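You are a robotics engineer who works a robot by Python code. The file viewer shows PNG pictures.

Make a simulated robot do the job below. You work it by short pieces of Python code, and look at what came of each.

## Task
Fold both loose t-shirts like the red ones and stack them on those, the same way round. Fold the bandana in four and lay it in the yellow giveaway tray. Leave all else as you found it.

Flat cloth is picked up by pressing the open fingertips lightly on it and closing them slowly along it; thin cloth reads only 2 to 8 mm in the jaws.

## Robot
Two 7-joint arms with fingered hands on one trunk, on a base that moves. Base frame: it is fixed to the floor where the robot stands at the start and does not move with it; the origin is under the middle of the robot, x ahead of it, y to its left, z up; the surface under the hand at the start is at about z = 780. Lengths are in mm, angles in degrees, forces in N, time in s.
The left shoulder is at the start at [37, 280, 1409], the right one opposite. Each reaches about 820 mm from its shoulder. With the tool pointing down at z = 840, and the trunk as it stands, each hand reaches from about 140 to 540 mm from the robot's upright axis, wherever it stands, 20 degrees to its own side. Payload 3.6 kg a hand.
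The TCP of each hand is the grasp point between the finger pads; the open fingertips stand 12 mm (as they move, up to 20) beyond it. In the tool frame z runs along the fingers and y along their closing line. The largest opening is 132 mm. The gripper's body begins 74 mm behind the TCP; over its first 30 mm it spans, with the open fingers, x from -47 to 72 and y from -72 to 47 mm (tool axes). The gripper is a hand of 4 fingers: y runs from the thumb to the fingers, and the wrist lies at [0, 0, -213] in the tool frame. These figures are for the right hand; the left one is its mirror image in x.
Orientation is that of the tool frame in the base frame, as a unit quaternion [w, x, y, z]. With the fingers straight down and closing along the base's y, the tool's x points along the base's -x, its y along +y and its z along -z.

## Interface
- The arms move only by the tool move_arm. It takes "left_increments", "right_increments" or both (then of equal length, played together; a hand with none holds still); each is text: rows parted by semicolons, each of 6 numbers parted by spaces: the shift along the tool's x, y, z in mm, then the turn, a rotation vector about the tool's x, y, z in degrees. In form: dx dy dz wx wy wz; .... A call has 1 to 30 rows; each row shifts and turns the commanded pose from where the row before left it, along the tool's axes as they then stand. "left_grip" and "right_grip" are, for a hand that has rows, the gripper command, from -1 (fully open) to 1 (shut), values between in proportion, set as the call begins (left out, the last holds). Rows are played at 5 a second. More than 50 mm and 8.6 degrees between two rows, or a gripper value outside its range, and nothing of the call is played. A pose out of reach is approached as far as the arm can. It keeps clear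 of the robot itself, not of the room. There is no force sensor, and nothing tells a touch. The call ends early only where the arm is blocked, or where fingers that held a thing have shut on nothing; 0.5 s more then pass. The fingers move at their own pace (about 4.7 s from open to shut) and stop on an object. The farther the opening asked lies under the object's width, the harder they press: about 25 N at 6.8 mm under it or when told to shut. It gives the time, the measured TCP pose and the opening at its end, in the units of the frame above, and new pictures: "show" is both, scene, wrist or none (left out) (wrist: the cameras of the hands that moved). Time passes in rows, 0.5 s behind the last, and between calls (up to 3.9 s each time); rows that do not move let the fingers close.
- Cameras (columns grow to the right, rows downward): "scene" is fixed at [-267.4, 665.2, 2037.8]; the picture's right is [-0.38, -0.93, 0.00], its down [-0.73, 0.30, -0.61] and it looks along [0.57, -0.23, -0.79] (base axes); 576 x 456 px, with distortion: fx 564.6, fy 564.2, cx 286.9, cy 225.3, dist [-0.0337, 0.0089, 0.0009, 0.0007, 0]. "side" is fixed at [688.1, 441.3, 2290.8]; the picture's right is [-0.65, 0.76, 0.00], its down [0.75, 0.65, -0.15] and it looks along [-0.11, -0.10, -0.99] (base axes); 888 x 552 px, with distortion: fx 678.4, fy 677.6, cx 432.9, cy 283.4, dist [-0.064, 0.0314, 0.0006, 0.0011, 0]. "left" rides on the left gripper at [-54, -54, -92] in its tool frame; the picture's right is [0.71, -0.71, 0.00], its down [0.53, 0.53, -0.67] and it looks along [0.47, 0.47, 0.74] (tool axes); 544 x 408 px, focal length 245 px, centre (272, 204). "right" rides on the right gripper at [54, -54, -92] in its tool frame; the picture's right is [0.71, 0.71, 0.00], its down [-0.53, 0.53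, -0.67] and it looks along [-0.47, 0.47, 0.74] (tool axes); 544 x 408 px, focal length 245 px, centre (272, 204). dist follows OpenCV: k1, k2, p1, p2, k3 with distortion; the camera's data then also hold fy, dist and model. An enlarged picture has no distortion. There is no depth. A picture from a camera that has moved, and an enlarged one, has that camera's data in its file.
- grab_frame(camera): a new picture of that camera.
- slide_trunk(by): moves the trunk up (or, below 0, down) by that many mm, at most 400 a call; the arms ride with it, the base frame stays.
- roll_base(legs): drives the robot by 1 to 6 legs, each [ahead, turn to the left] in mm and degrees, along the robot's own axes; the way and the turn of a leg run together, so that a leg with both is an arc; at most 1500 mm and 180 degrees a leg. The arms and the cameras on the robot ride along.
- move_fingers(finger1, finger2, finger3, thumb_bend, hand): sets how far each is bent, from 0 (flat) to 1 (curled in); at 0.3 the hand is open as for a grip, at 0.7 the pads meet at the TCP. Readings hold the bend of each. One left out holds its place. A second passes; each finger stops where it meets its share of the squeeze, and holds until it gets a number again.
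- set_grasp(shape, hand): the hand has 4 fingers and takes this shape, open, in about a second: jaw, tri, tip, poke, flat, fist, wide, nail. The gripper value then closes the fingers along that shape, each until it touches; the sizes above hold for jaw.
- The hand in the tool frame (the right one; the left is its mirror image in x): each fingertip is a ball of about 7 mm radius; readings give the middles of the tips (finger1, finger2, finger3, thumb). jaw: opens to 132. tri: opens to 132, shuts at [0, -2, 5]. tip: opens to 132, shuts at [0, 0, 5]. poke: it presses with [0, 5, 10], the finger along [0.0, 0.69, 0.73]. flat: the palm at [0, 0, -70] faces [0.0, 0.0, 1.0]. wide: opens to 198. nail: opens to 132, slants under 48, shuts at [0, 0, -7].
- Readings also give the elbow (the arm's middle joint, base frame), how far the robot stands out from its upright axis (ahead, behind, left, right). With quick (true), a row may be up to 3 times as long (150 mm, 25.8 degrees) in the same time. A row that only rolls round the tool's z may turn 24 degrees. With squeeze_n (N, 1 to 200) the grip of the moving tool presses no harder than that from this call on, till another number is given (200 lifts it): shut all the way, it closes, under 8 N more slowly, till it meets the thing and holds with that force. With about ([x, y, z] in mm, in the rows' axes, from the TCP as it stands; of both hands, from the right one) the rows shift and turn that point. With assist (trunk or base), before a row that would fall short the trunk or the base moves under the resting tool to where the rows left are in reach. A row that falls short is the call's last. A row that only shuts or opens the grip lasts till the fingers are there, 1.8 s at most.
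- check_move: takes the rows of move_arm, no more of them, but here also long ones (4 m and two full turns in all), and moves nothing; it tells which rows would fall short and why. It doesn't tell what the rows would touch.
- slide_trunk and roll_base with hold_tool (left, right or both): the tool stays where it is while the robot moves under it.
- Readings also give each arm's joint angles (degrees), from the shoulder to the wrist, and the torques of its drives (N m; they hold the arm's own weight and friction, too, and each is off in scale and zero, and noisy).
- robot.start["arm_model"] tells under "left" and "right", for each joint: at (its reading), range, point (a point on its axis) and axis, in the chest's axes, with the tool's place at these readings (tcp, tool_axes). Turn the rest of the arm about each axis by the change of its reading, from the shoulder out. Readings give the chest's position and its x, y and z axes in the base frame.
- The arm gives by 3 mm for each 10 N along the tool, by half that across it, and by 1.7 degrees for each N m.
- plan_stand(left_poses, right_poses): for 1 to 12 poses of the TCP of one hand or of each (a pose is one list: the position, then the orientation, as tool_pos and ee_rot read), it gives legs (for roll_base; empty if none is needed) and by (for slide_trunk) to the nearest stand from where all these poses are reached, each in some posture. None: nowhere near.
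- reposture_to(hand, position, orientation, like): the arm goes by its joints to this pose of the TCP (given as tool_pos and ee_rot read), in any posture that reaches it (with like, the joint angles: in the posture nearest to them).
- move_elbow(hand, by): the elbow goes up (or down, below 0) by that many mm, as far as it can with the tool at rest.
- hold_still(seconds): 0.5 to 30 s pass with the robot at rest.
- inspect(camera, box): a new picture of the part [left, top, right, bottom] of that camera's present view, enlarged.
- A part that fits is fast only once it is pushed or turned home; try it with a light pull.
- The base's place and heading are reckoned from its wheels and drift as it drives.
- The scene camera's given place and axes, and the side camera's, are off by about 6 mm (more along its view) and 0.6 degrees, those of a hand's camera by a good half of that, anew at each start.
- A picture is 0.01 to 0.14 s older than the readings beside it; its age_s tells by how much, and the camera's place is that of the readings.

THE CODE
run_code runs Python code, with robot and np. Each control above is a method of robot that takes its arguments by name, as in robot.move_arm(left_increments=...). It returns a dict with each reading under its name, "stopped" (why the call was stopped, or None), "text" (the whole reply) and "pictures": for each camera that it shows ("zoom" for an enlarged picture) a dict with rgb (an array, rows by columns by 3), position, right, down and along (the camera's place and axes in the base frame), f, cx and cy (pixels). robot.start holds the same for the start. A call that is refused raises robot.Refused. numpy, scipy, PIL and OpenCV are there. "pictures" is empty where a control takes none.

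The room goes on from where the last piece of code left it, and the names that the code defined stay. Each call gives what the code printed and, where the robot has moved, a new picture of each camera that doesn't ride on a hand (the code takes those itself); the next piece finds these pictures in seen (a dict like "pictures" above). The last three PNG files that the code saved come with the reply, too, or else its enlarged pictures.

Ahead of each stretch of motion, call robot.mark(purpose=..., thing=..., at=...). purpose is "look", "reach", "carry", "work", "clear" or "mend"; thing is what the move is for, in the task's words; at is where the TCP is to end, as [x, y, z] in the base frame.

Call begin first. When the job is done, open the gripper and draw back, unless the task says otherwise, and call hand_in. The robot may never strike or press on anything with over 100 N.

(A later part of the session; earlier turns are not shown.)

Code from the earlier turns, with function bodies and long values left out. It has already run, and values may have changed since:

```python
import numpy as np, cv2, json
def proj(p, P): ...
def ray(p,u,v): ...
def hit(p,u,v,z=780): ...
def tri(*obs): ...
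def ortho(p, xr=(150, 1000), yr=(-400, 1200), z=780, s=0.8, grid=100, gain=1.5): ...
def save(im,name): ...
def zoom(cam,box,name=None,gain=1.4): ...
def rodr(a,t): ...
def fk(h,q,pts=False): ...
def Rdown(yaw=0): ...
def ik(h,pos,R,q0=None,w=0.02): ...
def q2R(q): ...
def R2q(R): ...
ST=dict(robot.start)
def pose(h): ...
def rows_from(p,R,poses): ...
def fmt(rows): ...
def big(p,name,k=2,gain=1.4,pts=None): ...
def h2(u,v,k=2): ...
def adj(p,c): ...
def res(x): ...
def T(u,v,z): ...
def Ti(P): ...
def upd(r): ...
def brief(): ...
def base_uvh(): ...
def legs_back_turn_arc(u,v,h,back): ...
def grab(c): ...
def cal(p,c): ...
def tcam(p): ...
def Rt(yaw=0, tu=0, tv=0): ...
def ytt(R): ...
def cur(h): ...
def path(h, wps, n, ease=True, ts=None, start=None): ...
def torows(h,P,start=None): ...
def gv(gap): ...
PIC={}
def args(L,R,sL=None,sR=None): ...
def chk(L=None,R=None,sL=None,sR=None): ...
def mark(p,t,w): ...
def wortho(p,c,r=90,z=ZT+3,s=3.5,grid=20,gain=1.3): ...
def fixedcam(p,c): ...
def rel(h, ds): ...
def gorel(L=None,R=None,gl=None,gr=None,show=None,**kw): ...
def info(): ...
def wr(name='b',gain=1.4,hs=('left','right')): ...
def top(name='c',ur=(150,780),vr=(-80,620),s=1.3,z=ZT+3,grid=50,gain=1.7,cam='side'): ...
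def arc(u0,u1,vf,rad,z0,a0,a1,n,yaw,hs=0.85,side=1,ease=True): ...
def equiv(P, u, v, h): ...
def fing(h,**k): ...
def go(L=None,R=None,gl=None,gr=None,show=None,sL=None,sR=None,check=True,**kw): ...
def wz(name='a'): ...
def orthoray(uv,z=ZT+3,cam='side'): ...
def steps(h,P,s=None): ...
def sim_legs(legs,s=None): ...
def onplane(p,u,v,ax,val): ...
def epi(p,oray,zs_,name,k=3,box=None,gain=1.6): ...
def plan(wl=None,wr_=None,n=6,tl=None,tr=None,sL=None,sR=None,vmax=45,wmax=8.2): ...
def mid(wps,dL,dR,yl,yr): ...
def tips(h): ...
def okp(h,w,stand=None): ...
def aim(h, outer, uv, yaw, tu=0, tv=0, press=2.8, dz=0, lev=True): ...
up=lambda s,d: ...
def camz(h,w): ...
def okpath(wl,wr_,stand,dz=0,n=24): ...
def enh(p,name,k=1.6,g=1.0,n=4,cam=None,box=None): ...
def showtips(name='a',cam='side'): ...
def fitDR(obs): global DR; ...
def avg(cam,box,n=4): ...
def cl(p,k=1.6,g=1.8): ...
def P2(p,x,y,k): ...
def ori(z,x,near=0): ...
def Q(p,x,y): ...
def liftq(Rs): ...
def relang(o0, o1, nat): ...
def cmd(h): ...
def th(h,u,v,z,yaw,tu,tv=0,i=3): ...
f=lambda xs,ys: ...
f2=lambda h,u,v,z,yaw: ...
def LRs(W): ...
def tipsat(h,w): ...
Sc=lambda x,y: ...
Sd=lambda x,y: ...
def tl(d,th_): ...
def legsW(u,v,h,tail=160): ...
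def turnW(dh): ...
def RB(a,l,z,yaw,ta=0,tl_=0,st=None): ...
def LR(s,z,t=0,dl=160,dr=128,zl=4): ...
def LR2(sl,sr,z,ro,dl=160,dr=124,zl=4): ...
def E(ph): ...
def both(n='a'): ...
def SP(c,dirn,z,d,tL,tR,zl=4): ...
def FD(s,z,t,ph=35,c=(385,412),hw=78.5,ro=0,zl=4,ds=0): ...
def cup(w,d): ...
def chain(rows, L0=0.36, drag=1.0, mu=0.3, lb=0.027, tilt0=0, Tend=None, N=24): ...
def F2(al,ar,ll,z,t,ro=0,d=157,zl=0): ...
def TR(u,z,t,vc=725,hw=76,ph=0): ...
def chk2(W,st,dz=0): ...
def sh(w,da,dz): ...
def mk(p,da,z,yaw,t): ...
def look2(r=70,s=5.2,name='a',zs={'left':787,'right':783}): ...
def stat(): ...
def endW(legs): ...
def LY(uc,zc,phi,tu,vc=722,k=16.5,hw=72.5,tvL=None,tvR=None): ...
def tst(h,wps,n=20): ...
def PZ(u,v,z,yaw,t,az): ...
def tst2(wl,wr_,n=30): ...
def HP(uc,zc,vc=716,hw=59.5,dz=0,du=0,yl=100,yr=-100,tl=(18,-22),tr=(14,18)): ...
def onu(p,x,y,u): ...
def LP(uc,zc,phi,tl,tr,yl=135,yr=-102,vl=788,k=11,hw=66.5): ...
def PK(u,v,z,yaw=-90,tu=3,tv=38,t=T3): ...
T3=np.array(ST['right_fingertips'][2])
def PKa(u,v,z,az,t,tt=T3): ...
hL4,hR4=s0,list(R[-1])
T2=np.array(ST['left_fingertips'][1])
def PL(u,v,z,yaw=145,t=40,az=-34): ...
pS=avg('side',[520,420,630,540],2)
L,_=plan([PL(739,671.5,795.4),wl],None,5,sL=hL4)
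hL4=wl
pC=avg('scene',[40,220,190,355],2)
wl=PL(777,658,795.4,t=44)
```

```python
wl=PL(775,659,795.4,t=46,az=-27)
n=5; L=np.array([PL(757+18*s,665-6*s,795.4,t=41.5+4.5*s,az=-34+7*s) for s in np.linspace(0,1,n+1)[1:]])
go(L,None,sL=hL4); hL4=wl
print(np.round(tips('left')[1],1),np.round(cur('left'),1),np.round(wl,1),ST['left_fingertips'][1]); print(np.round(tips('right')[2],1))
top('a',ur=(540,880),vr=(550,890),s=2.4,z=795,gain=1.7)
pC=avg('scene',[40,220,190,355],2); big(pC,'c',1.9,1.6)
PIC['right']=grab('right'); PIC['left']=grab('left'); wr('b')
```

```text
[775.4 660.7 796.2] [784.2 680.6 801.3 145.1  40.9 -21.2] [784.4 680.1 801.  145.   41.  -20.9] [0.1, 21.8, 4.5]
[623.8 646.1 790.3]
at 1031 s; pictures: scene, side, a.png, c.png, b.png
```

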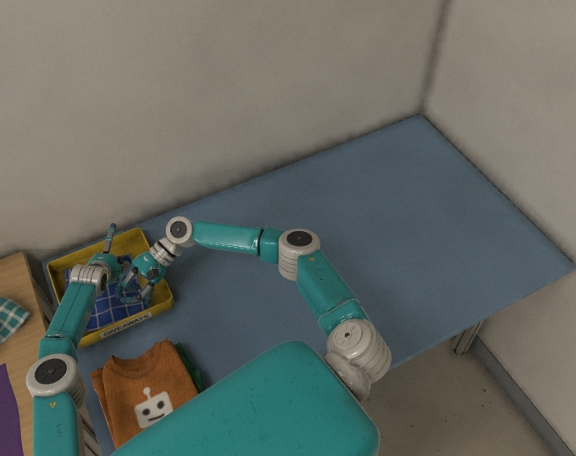

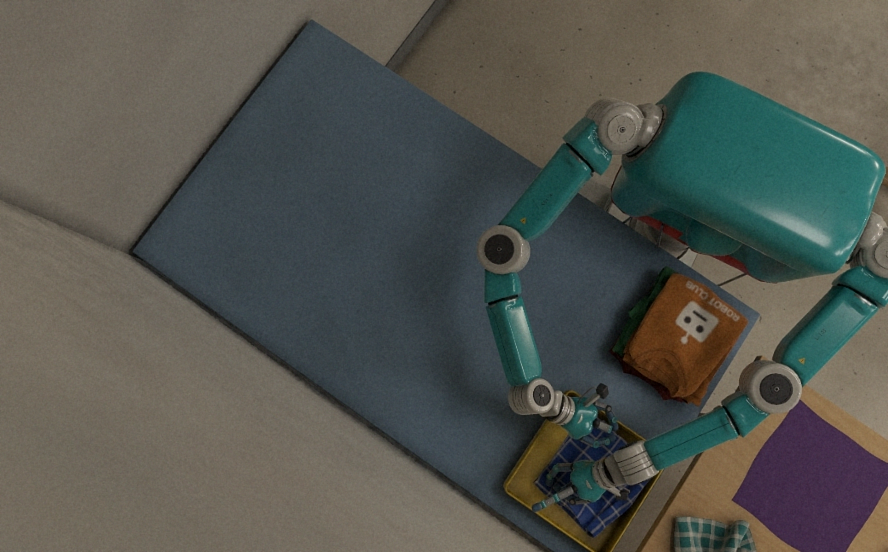

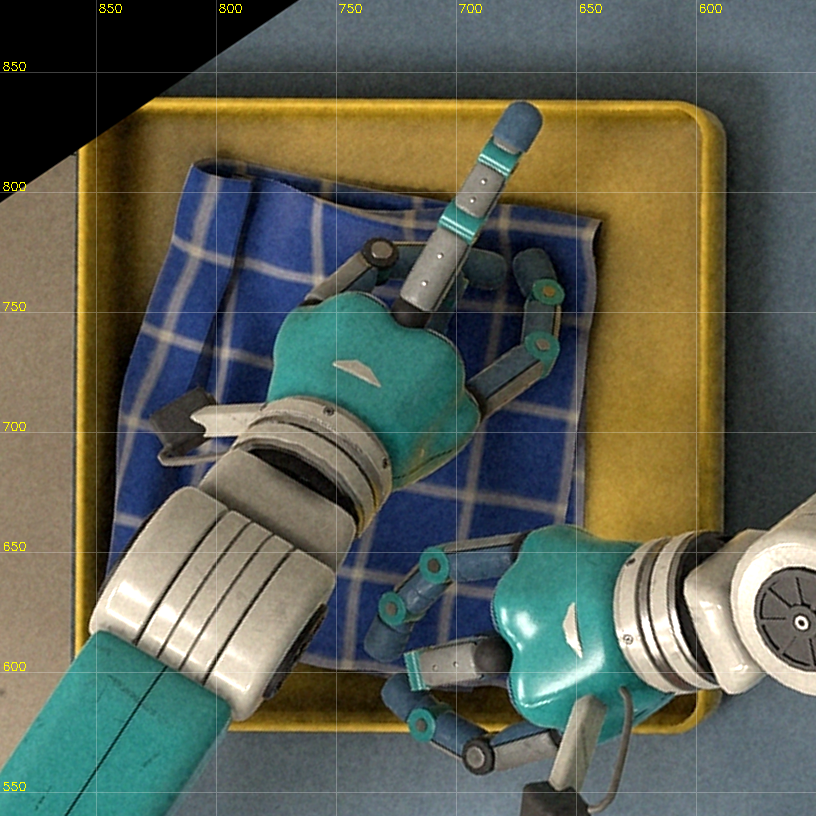

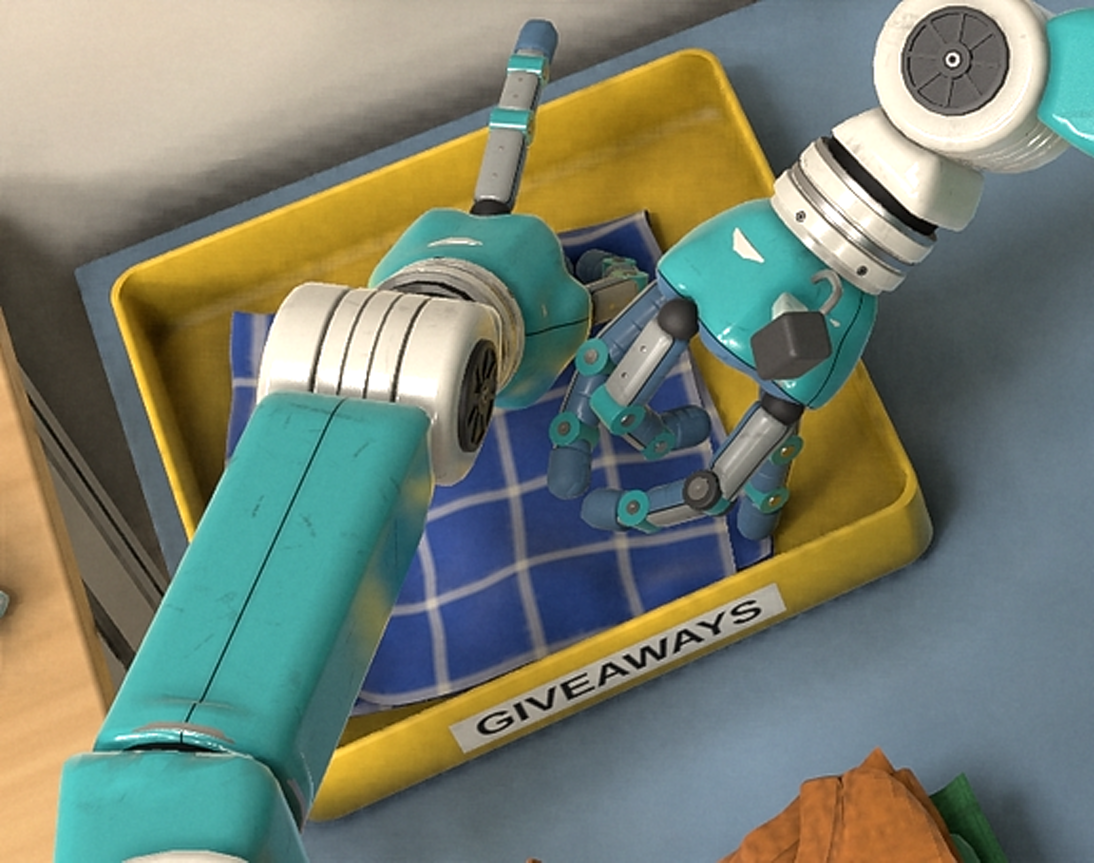

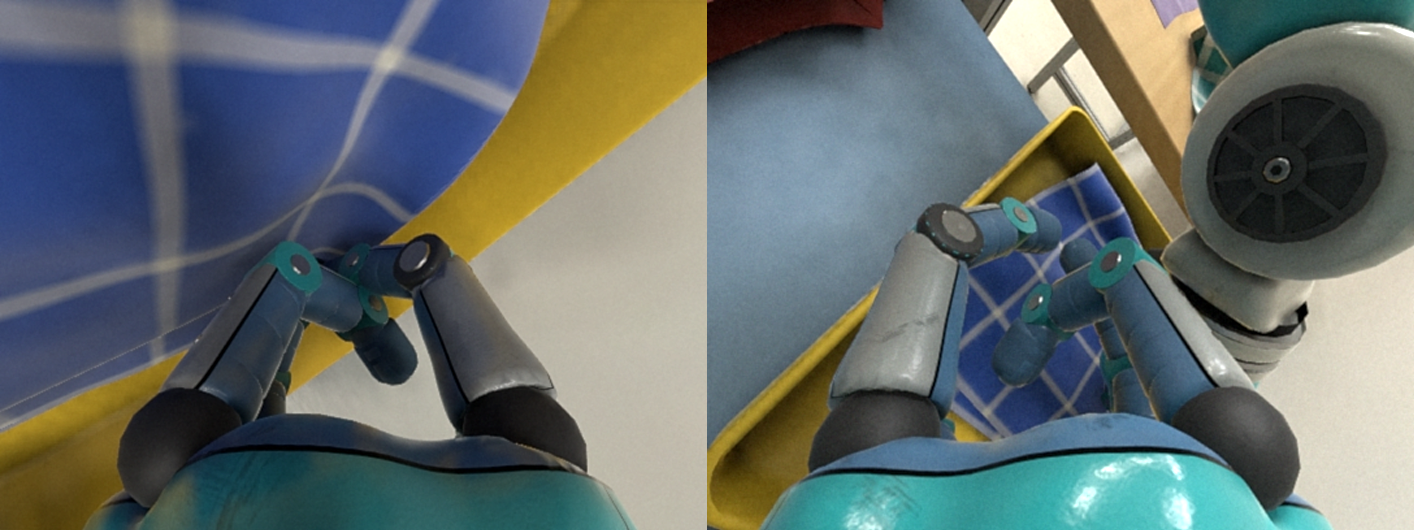

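```python
n=6; R=[]
for s in np.linspace(0,1,n+1)[1:]:
    t_=65-13*s; R.append(PK(624+3*s,645-20*s,786.6+0.9*s,yaw=-80+6*s,tu=t_*np.cos(np.radians(100+6*s)),tv=t_*np.sin(np.radians(100+6*s)),t=T3))
R=np.array(R); print(steps('right',R,hR4))
mark('work','bandana',R[-1])
go(None,R,sR=hR4); hR4=list(R[-1])
print(np.round(tips('right')[2],1),np.round(cur('right'),1),np.round(hR4,1))
top('a',ur=(540,880),vr=(550,890),s=2.4,z=795,gain=1.7)
pC=avg('scene',[40,220,190,355],2); big(pC,'c',1.9,1.6)
```

```text
(np.float64(3.0), np.float64(2.4))
[626.3 628.7 790.6] [607.3 693.  859.6 -73.9 -14.   49.7] [607.4 692.3 857.6 -74.  -14.3  50. ]
at 1033 s; pictures: scene, side, a.png, c.png
```

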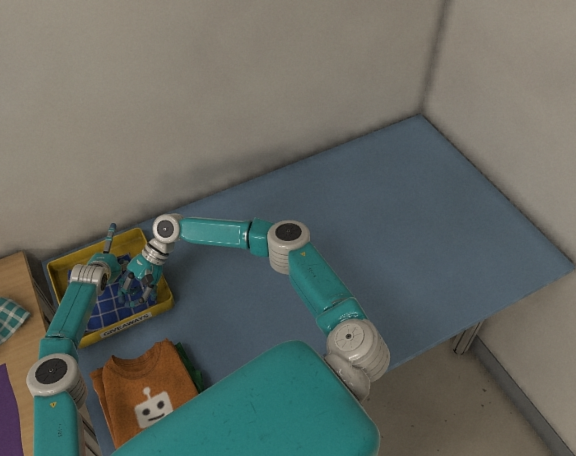

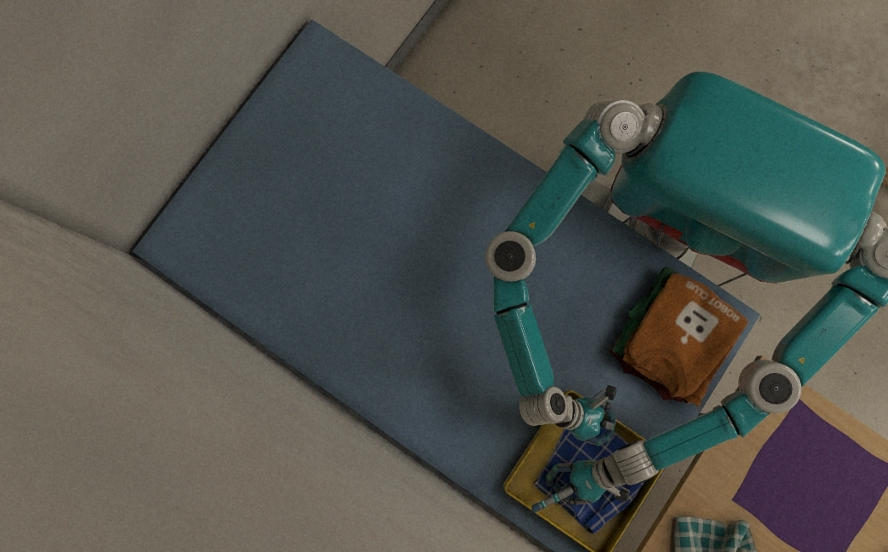

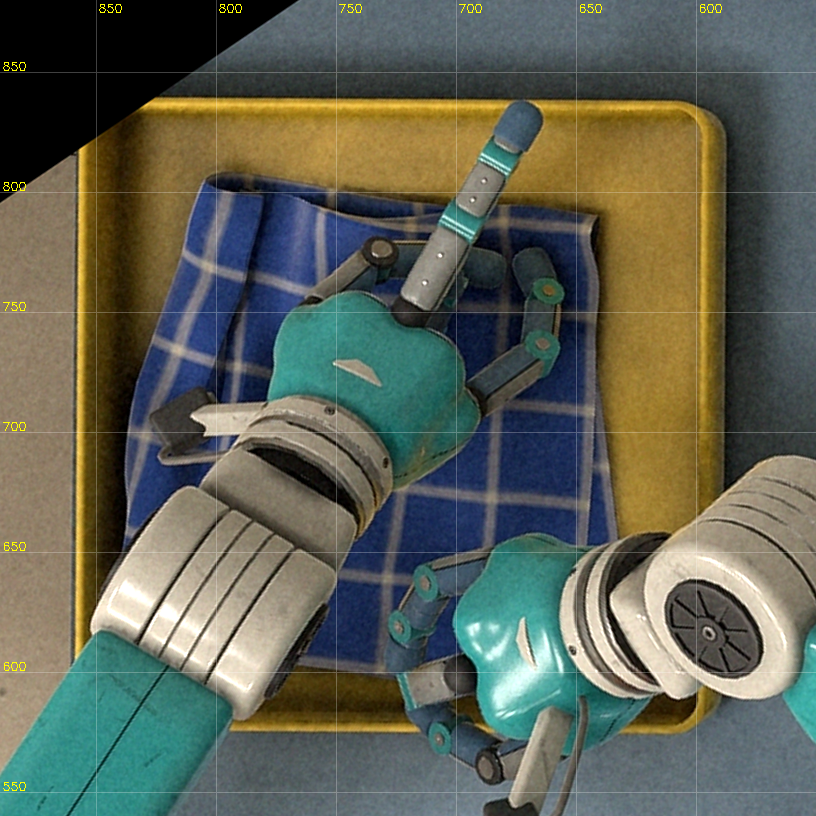

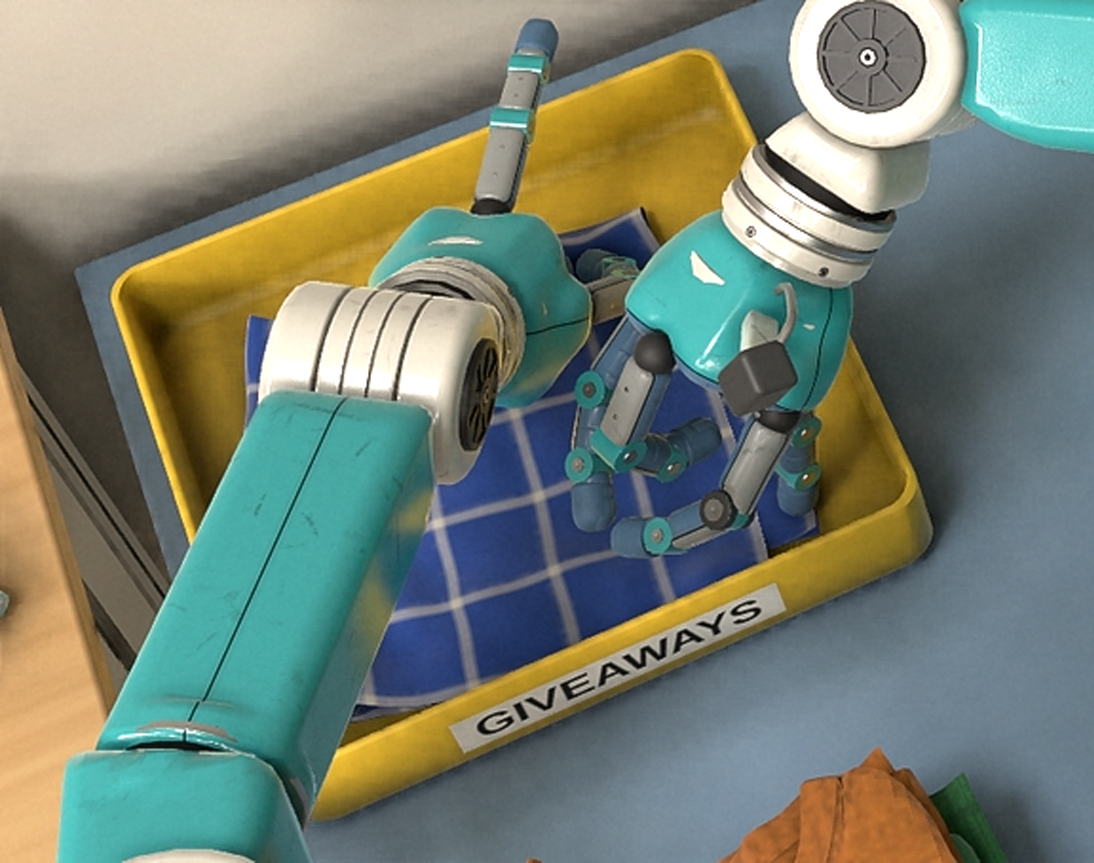

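```python
wr_=PZ(560,520,960,-85,25,70)
wl=PZ(775,748,822,168,37,-12)
print(tst2([up(hL4,25),wl,up(wl,-22)],[up(hR4,55),wr_]))
mark('reach','bandana',wl)
L,R=plan([up(hL4,22),PZ(772,715,828,157,41,-20),wl],[up(hR4,25),up(hR4,60),wr_],10,tl=[.25,.6,1],tr=[.2,.4,1],sL=hL4,sR=hR4); go(L,R,sL=hL4,sR=hR4); hL4,hR4=wl,wr_
fing('left',thumb_bend=0.62); fing('left',finger2=0.685,thumb_bend=0.63)
stat()
top('a',ur=(540,880),vr=(550,890),s=2.4,z=795,gain=1.7)
pC=avg('scene',[40,220,190,355],2); big(pC,'c',1.9,1.6)
pL=avg('left',[100,20,400,290],2); big(pL,'b',1.6,1.6)
```

```text
ok
left [1.0, 0.6, 0.0, 0.63] [[17.6, -0.7, -38.9], [-0.5, 22.4, 4.9], [97.5, 0.2, -11.7], [0.0, -14.7, 1.9]]
left [1.0, 0.68, 0.0, 0.64] [[17.6, -0.7, -38.9], [-0.3, 11.1, 6.5], [97.5, 0.2, -11.7], [-0.2, -14.3, 3.3]]
left [775.3 748.6 821.2 167.9  36.2  -7.5] [775.  748.  822.  168.   36.2  -7.7] [-0.3, 11.1, 6.5] [-0.2, -14.3, 3.3] 32.3
[[776.6 737.  815.8]
 [780.1 762.2 818.5]]
right [559.2 520.9 960.3 -85.    8.4  23.7] [560.  520.  960.  -85.    8.6  23.5] [-0.1, 10.0, 5.5] [0.0, -7.8, 1.8] 30.2
[[569.8 523.5 957.1]
 [551.8 521.3 957.3]]
at 1037 s; pictures: scene, side, a.png, c.png, b.png
```

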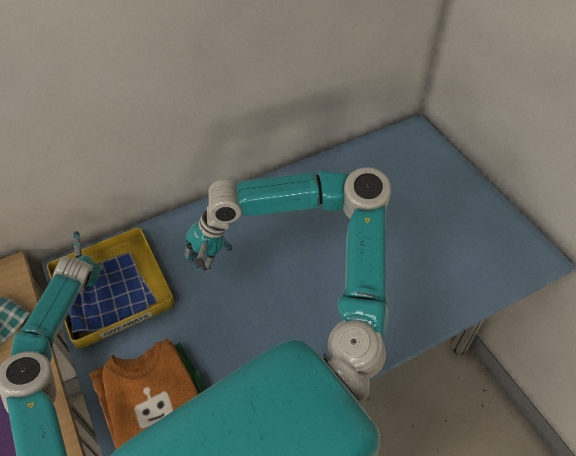

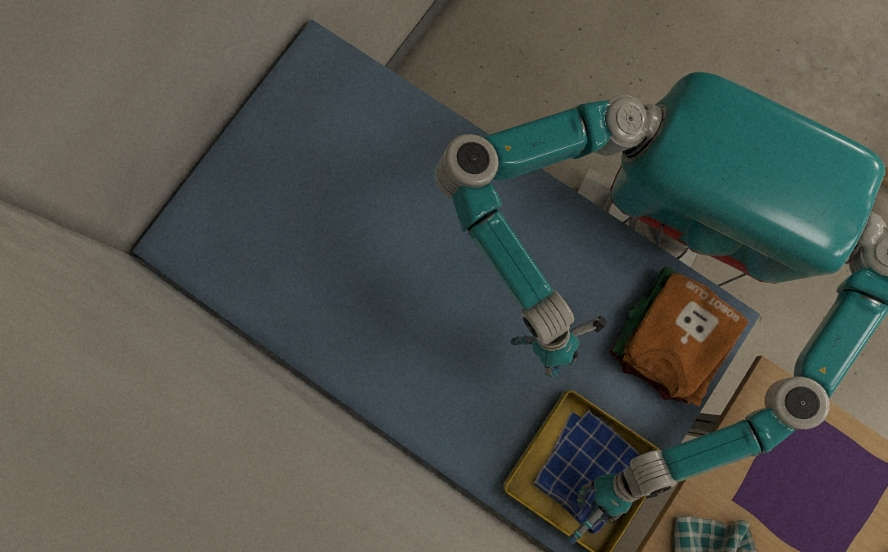

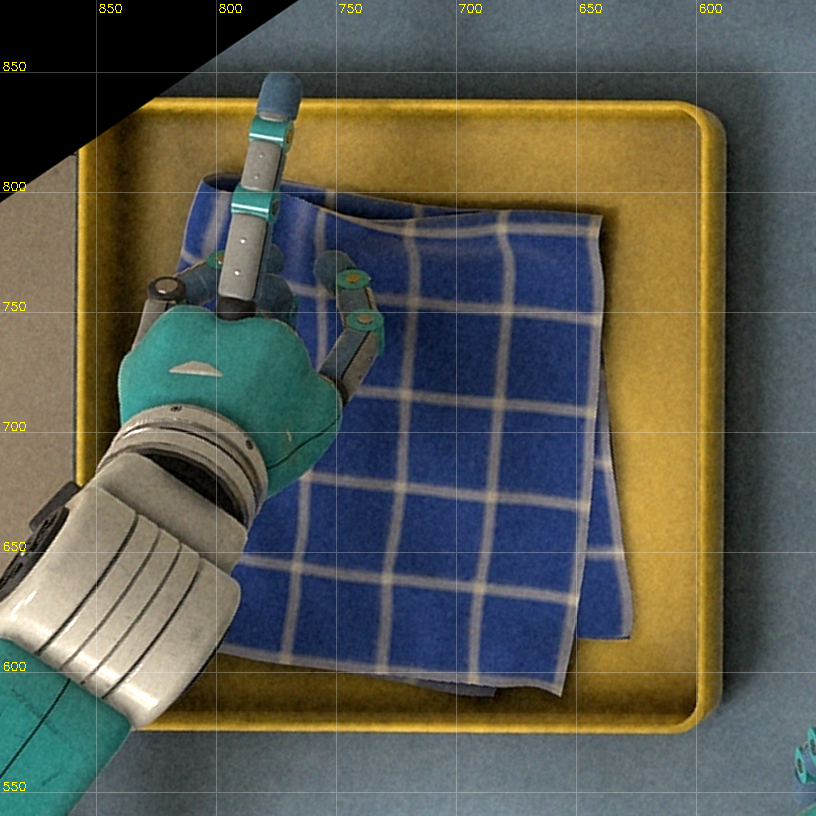

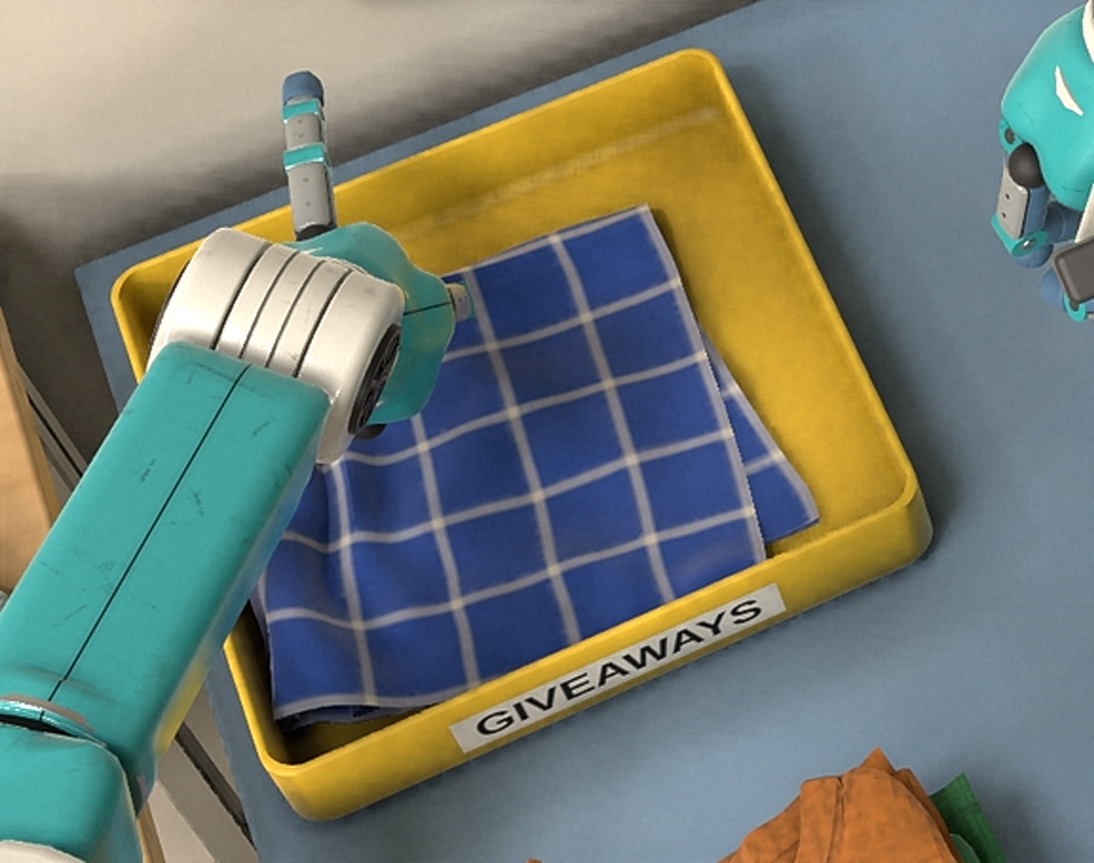

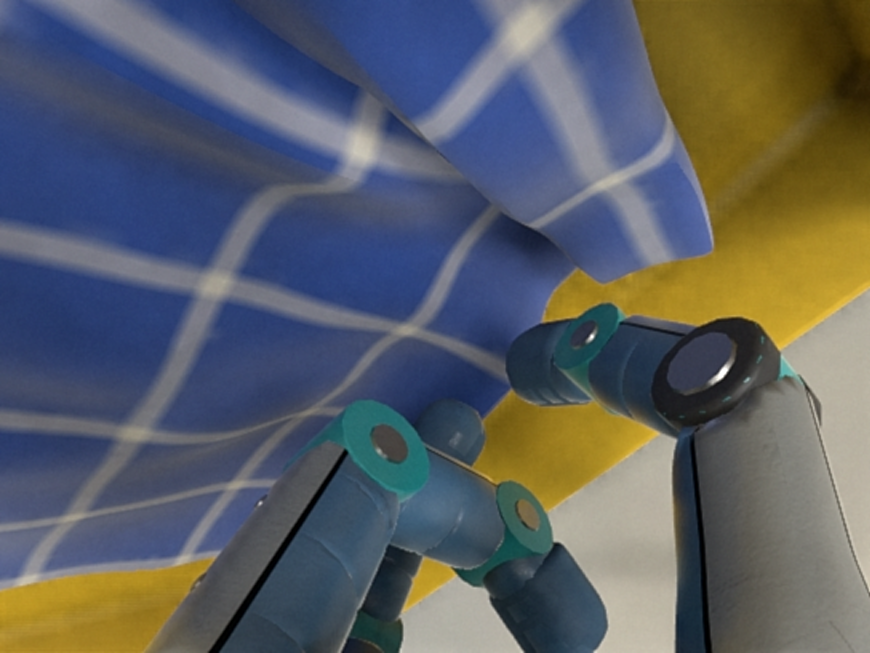

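```python
wl=list(hL4); wl[2]=822-20.0+0.8; wl[5]+=2.5; wl[0]-=2
mark('work','bandana',wl)
L,_=plan([up(wl,7),wl],None,4,tl=[.55,1],sL=hL4); go(L,None,sL=hL4); hL4=wl
print(np.round(tips('left'),1),np.round(cur('left'),1),np.round(wl,1))
ims=[]
for b in(0.48,0.34):
    fing('left',thumb_bend=b); print(np.round(tips('left')[[1,3]],1)); ims.append(big(avg('left',[130,0,450,260],1),None,1.4,1.6))
save(np.hstack(ims),'b')
pS=avg('side',[550,460,660,550],2); big(pS,'a',1.4,1.9)
```

```text
[[764.  748.9 844.6]
 [774.3 738.  798.5]
 [842.4 731.8 870.6]
 [777.7 761.8 800.7]] [773.2 748.  802.9 168.4  36.5  -5.1] [773.  748.  802.8 168.   36.2  -5.2]
left [1.0, 0.68, 0.0, 0.49] [[17.6, -0.7, -38.9], [0.0, 9.8, 5.0], [97.5, 0.2, -11.7], [-1.1, -40.2, 3.9]]
[[774.4 738.1 798.6]
 [782.3 787.4 800.7]]
left [1.0, 0.68, 0.0, 0.36] [[17.6, -0.7, -38.9], [0.0, 9.8, 5.0], [97.5, 0.2, -11.7], [0.1, -66.9, 6.1]]
[[774.3 737.9 798.6]
 [789.5 813.  800.7]]
at 1041 s; pictures: scene, side, b.png, a.png
```

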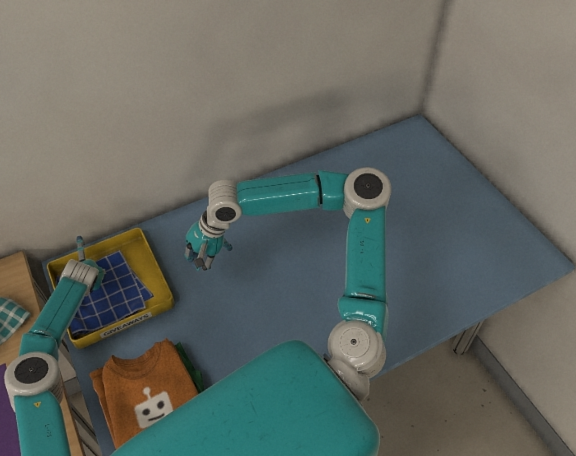

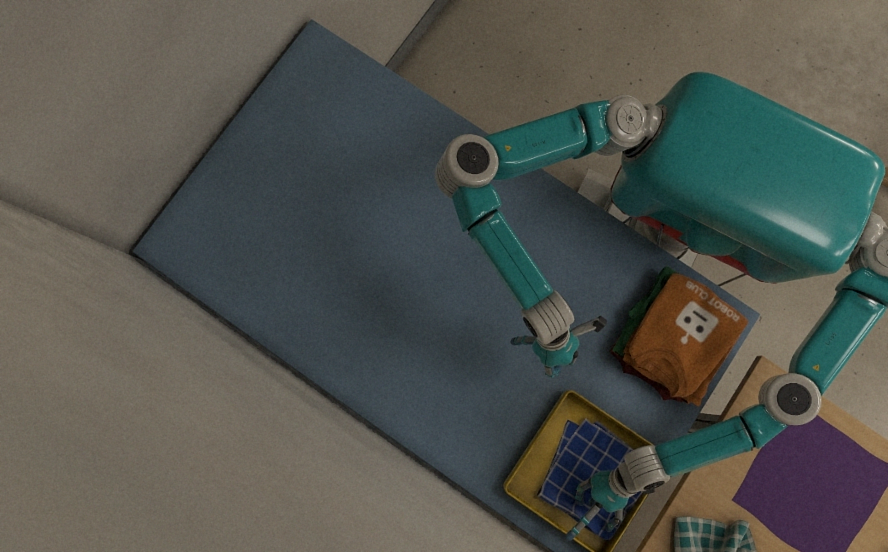

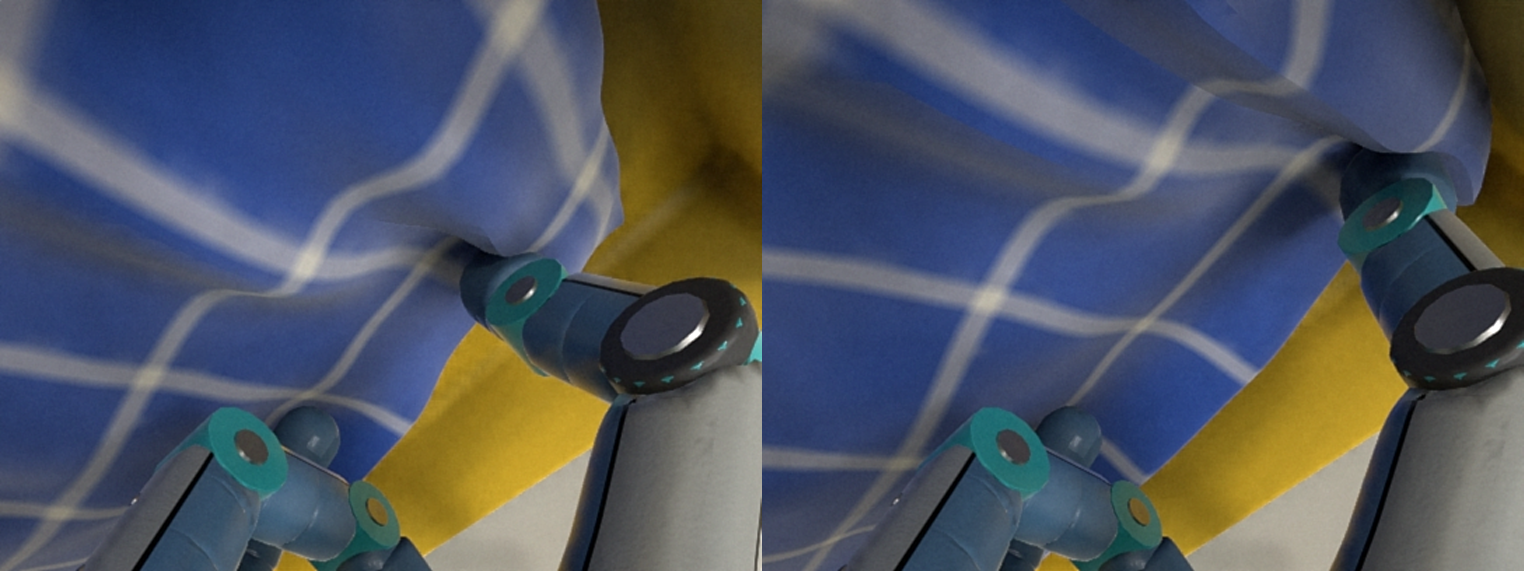

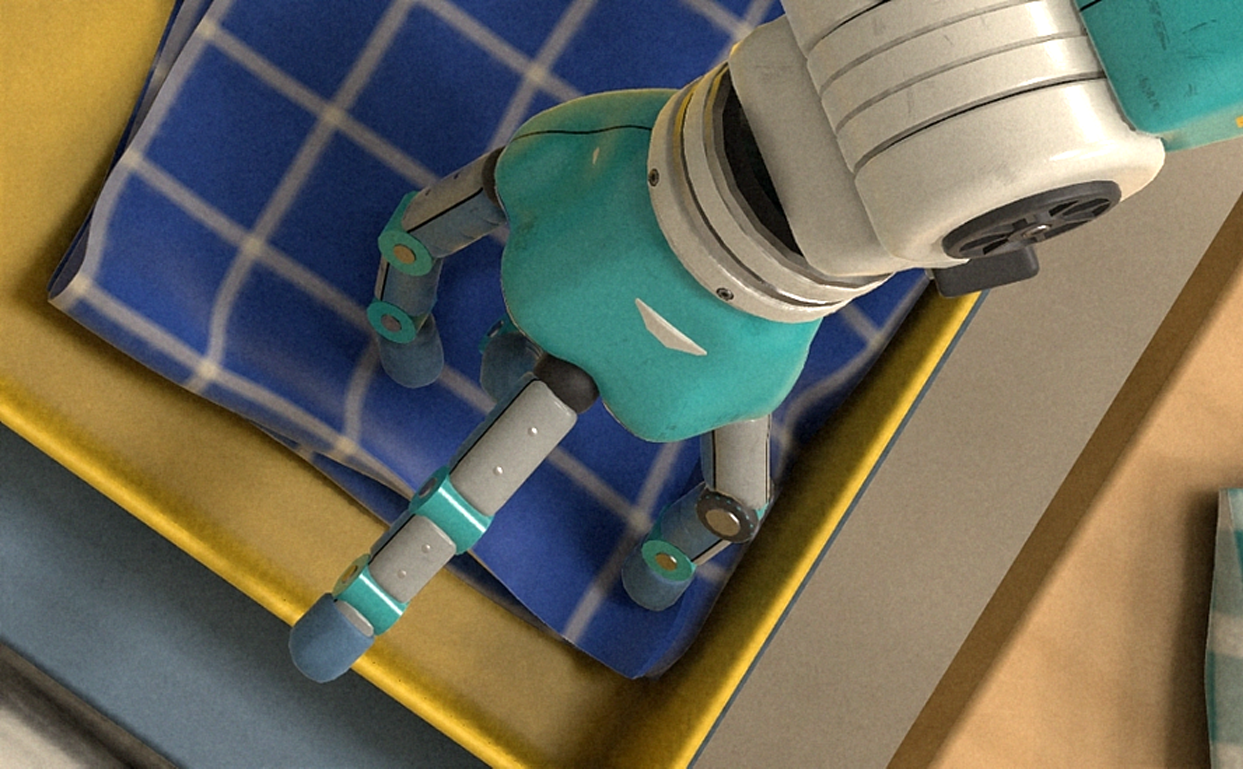

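```python
top('a',ur=(540,880),vr=(550,890),s=2.4,z=795,gain=1.7)
pR=avg('right',[150,0,544,250],2); big(pR,'b',1.8,1.6)
```

```text
at 1041 s; pictures: a.png, b.png
```

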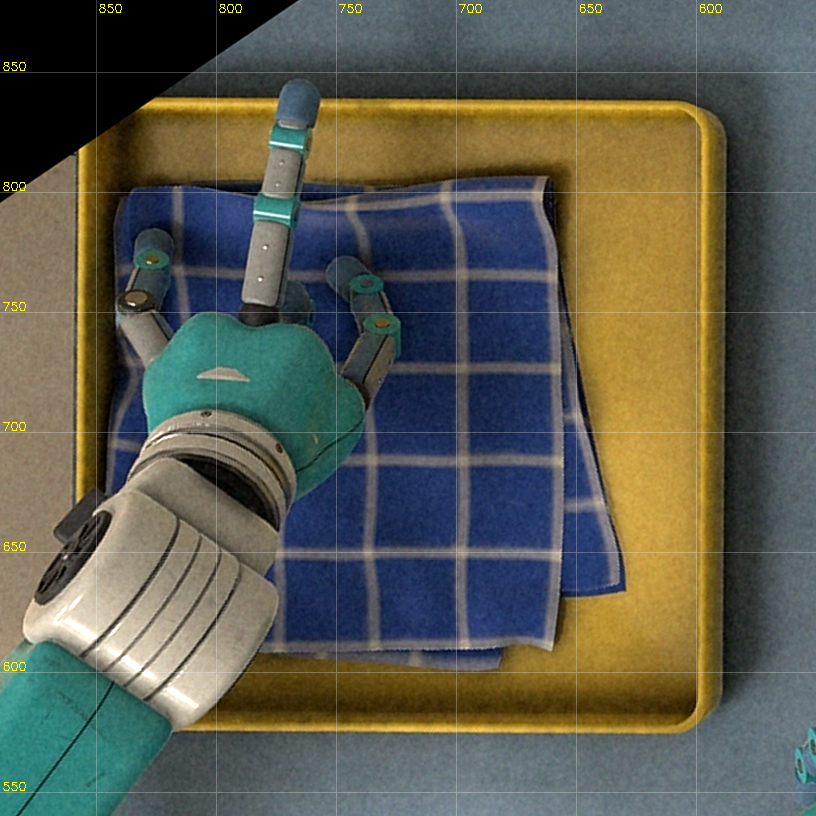

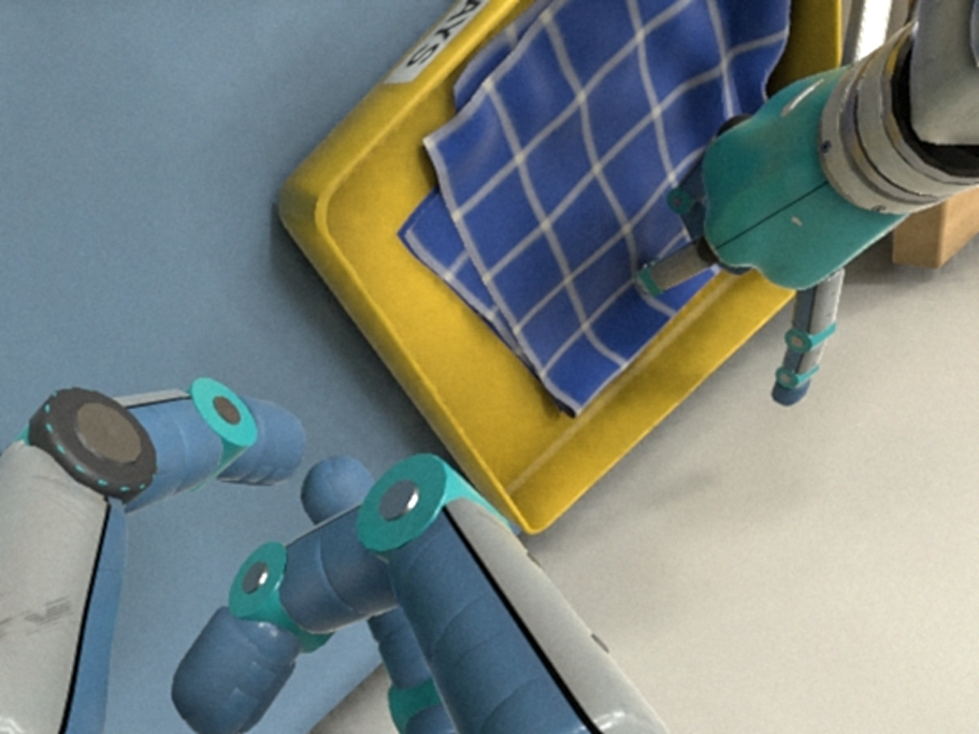

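```python
w0=list(hL4); w0[2]-=3.4; w0[5]-=1.8; wl=list(w0); wl[1]-=21; wl[0]+=2
mark('work','bandana',wl)
L,_=plan([w0,wl],None,7,tl=[.28,1],sL=hL4); go(L,None,sL=hL4); hL4=wl
print(np.round(tips('left'),1),np.round(cur('left'),1),np.round(wl,1))
top('a',ur=(540,880),vr=(550,890),s=2.4,z=795,gain=1.7)
big(avg('left',[130,0,450,260],1),'b',1.5,1.6)
```

```text
[[765.9 729.6 841.1]
 [775.5 717.8 795.1]
 [844.3 712.2 867.1]
 [791.9 794.1 797.2]] [774.8 727.8 799.4 168.1  36.1  -6.6] [775.  727.  799.4 168.   36.2  -7. ]
at 1043 s; pictures: scene, side, a.png, b.png
```

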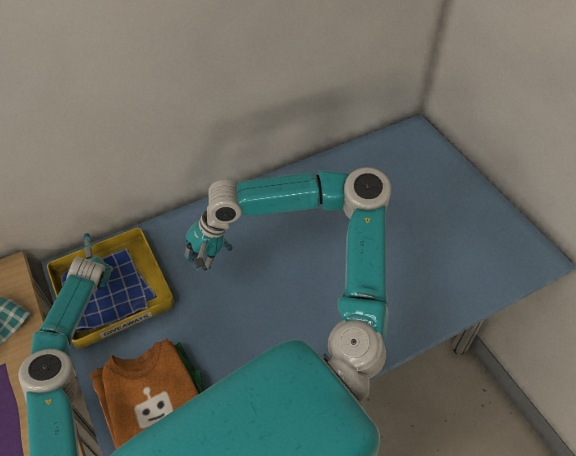

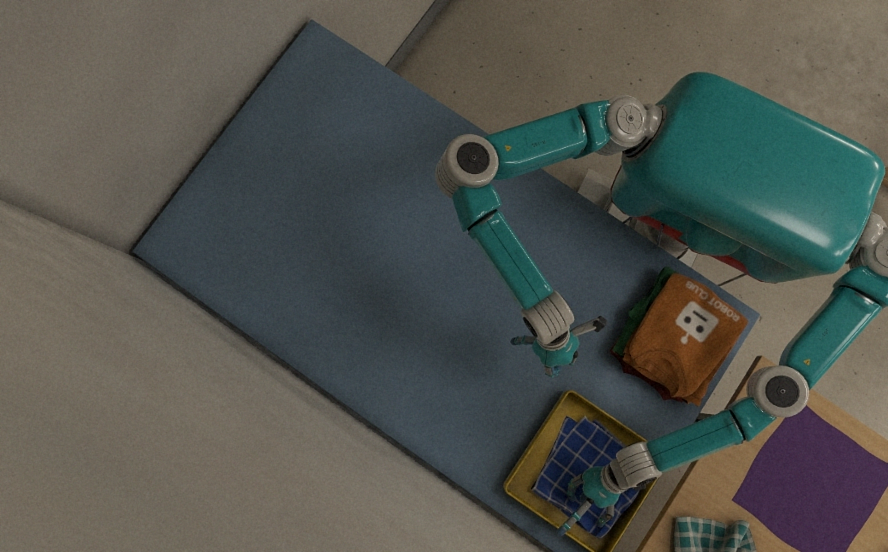

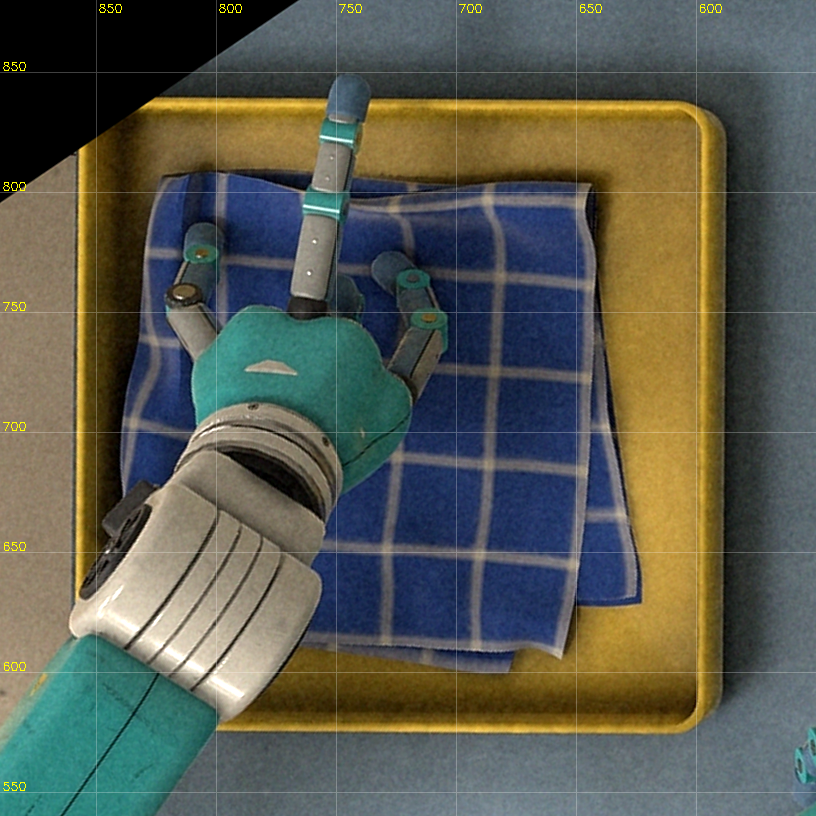

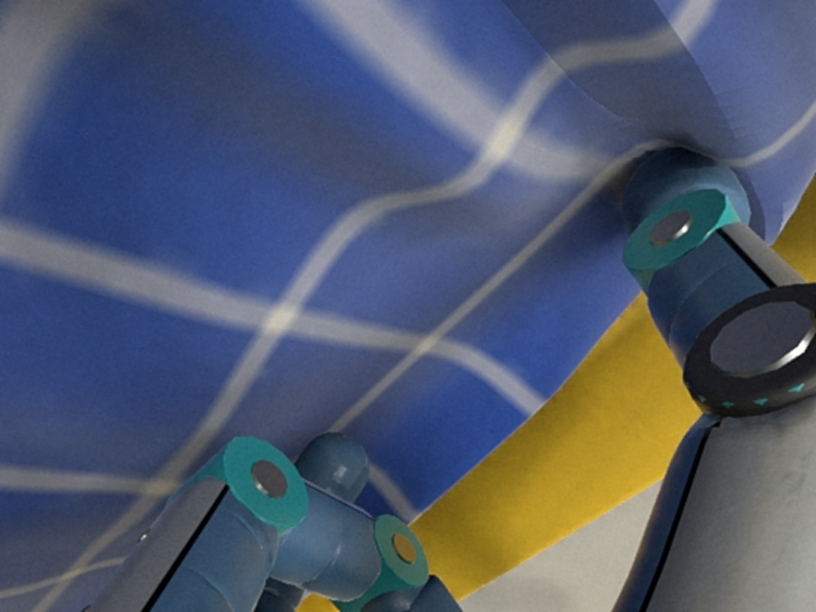

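```python
wl=PZ(530,880,1060,120,20,-25)
print(tst2([up(hL4,50),wl],None))
mark('clear','bandana',wl)
L,_=plan([up(hL4,45),PZ(720,755,930,155,33,-14),wl],None,12,tl=[.22,.5,1],sL=hL4); go(L,None,sL=hL4); hL4=wl
top('a',ur=(540,880),vr=(550,890),s=2.6,z=792,gain=1.7)
pC=avg('scene',[40,220,190,355],3); big(pC,'c',1.9,1.6)
pR=avg('right',[150,0,544,250],2); big(pR,'b',1.8,1.6)
```

```text
ok
at 1046 s; pictures: scene, side, a.png, c.png, b.png
```

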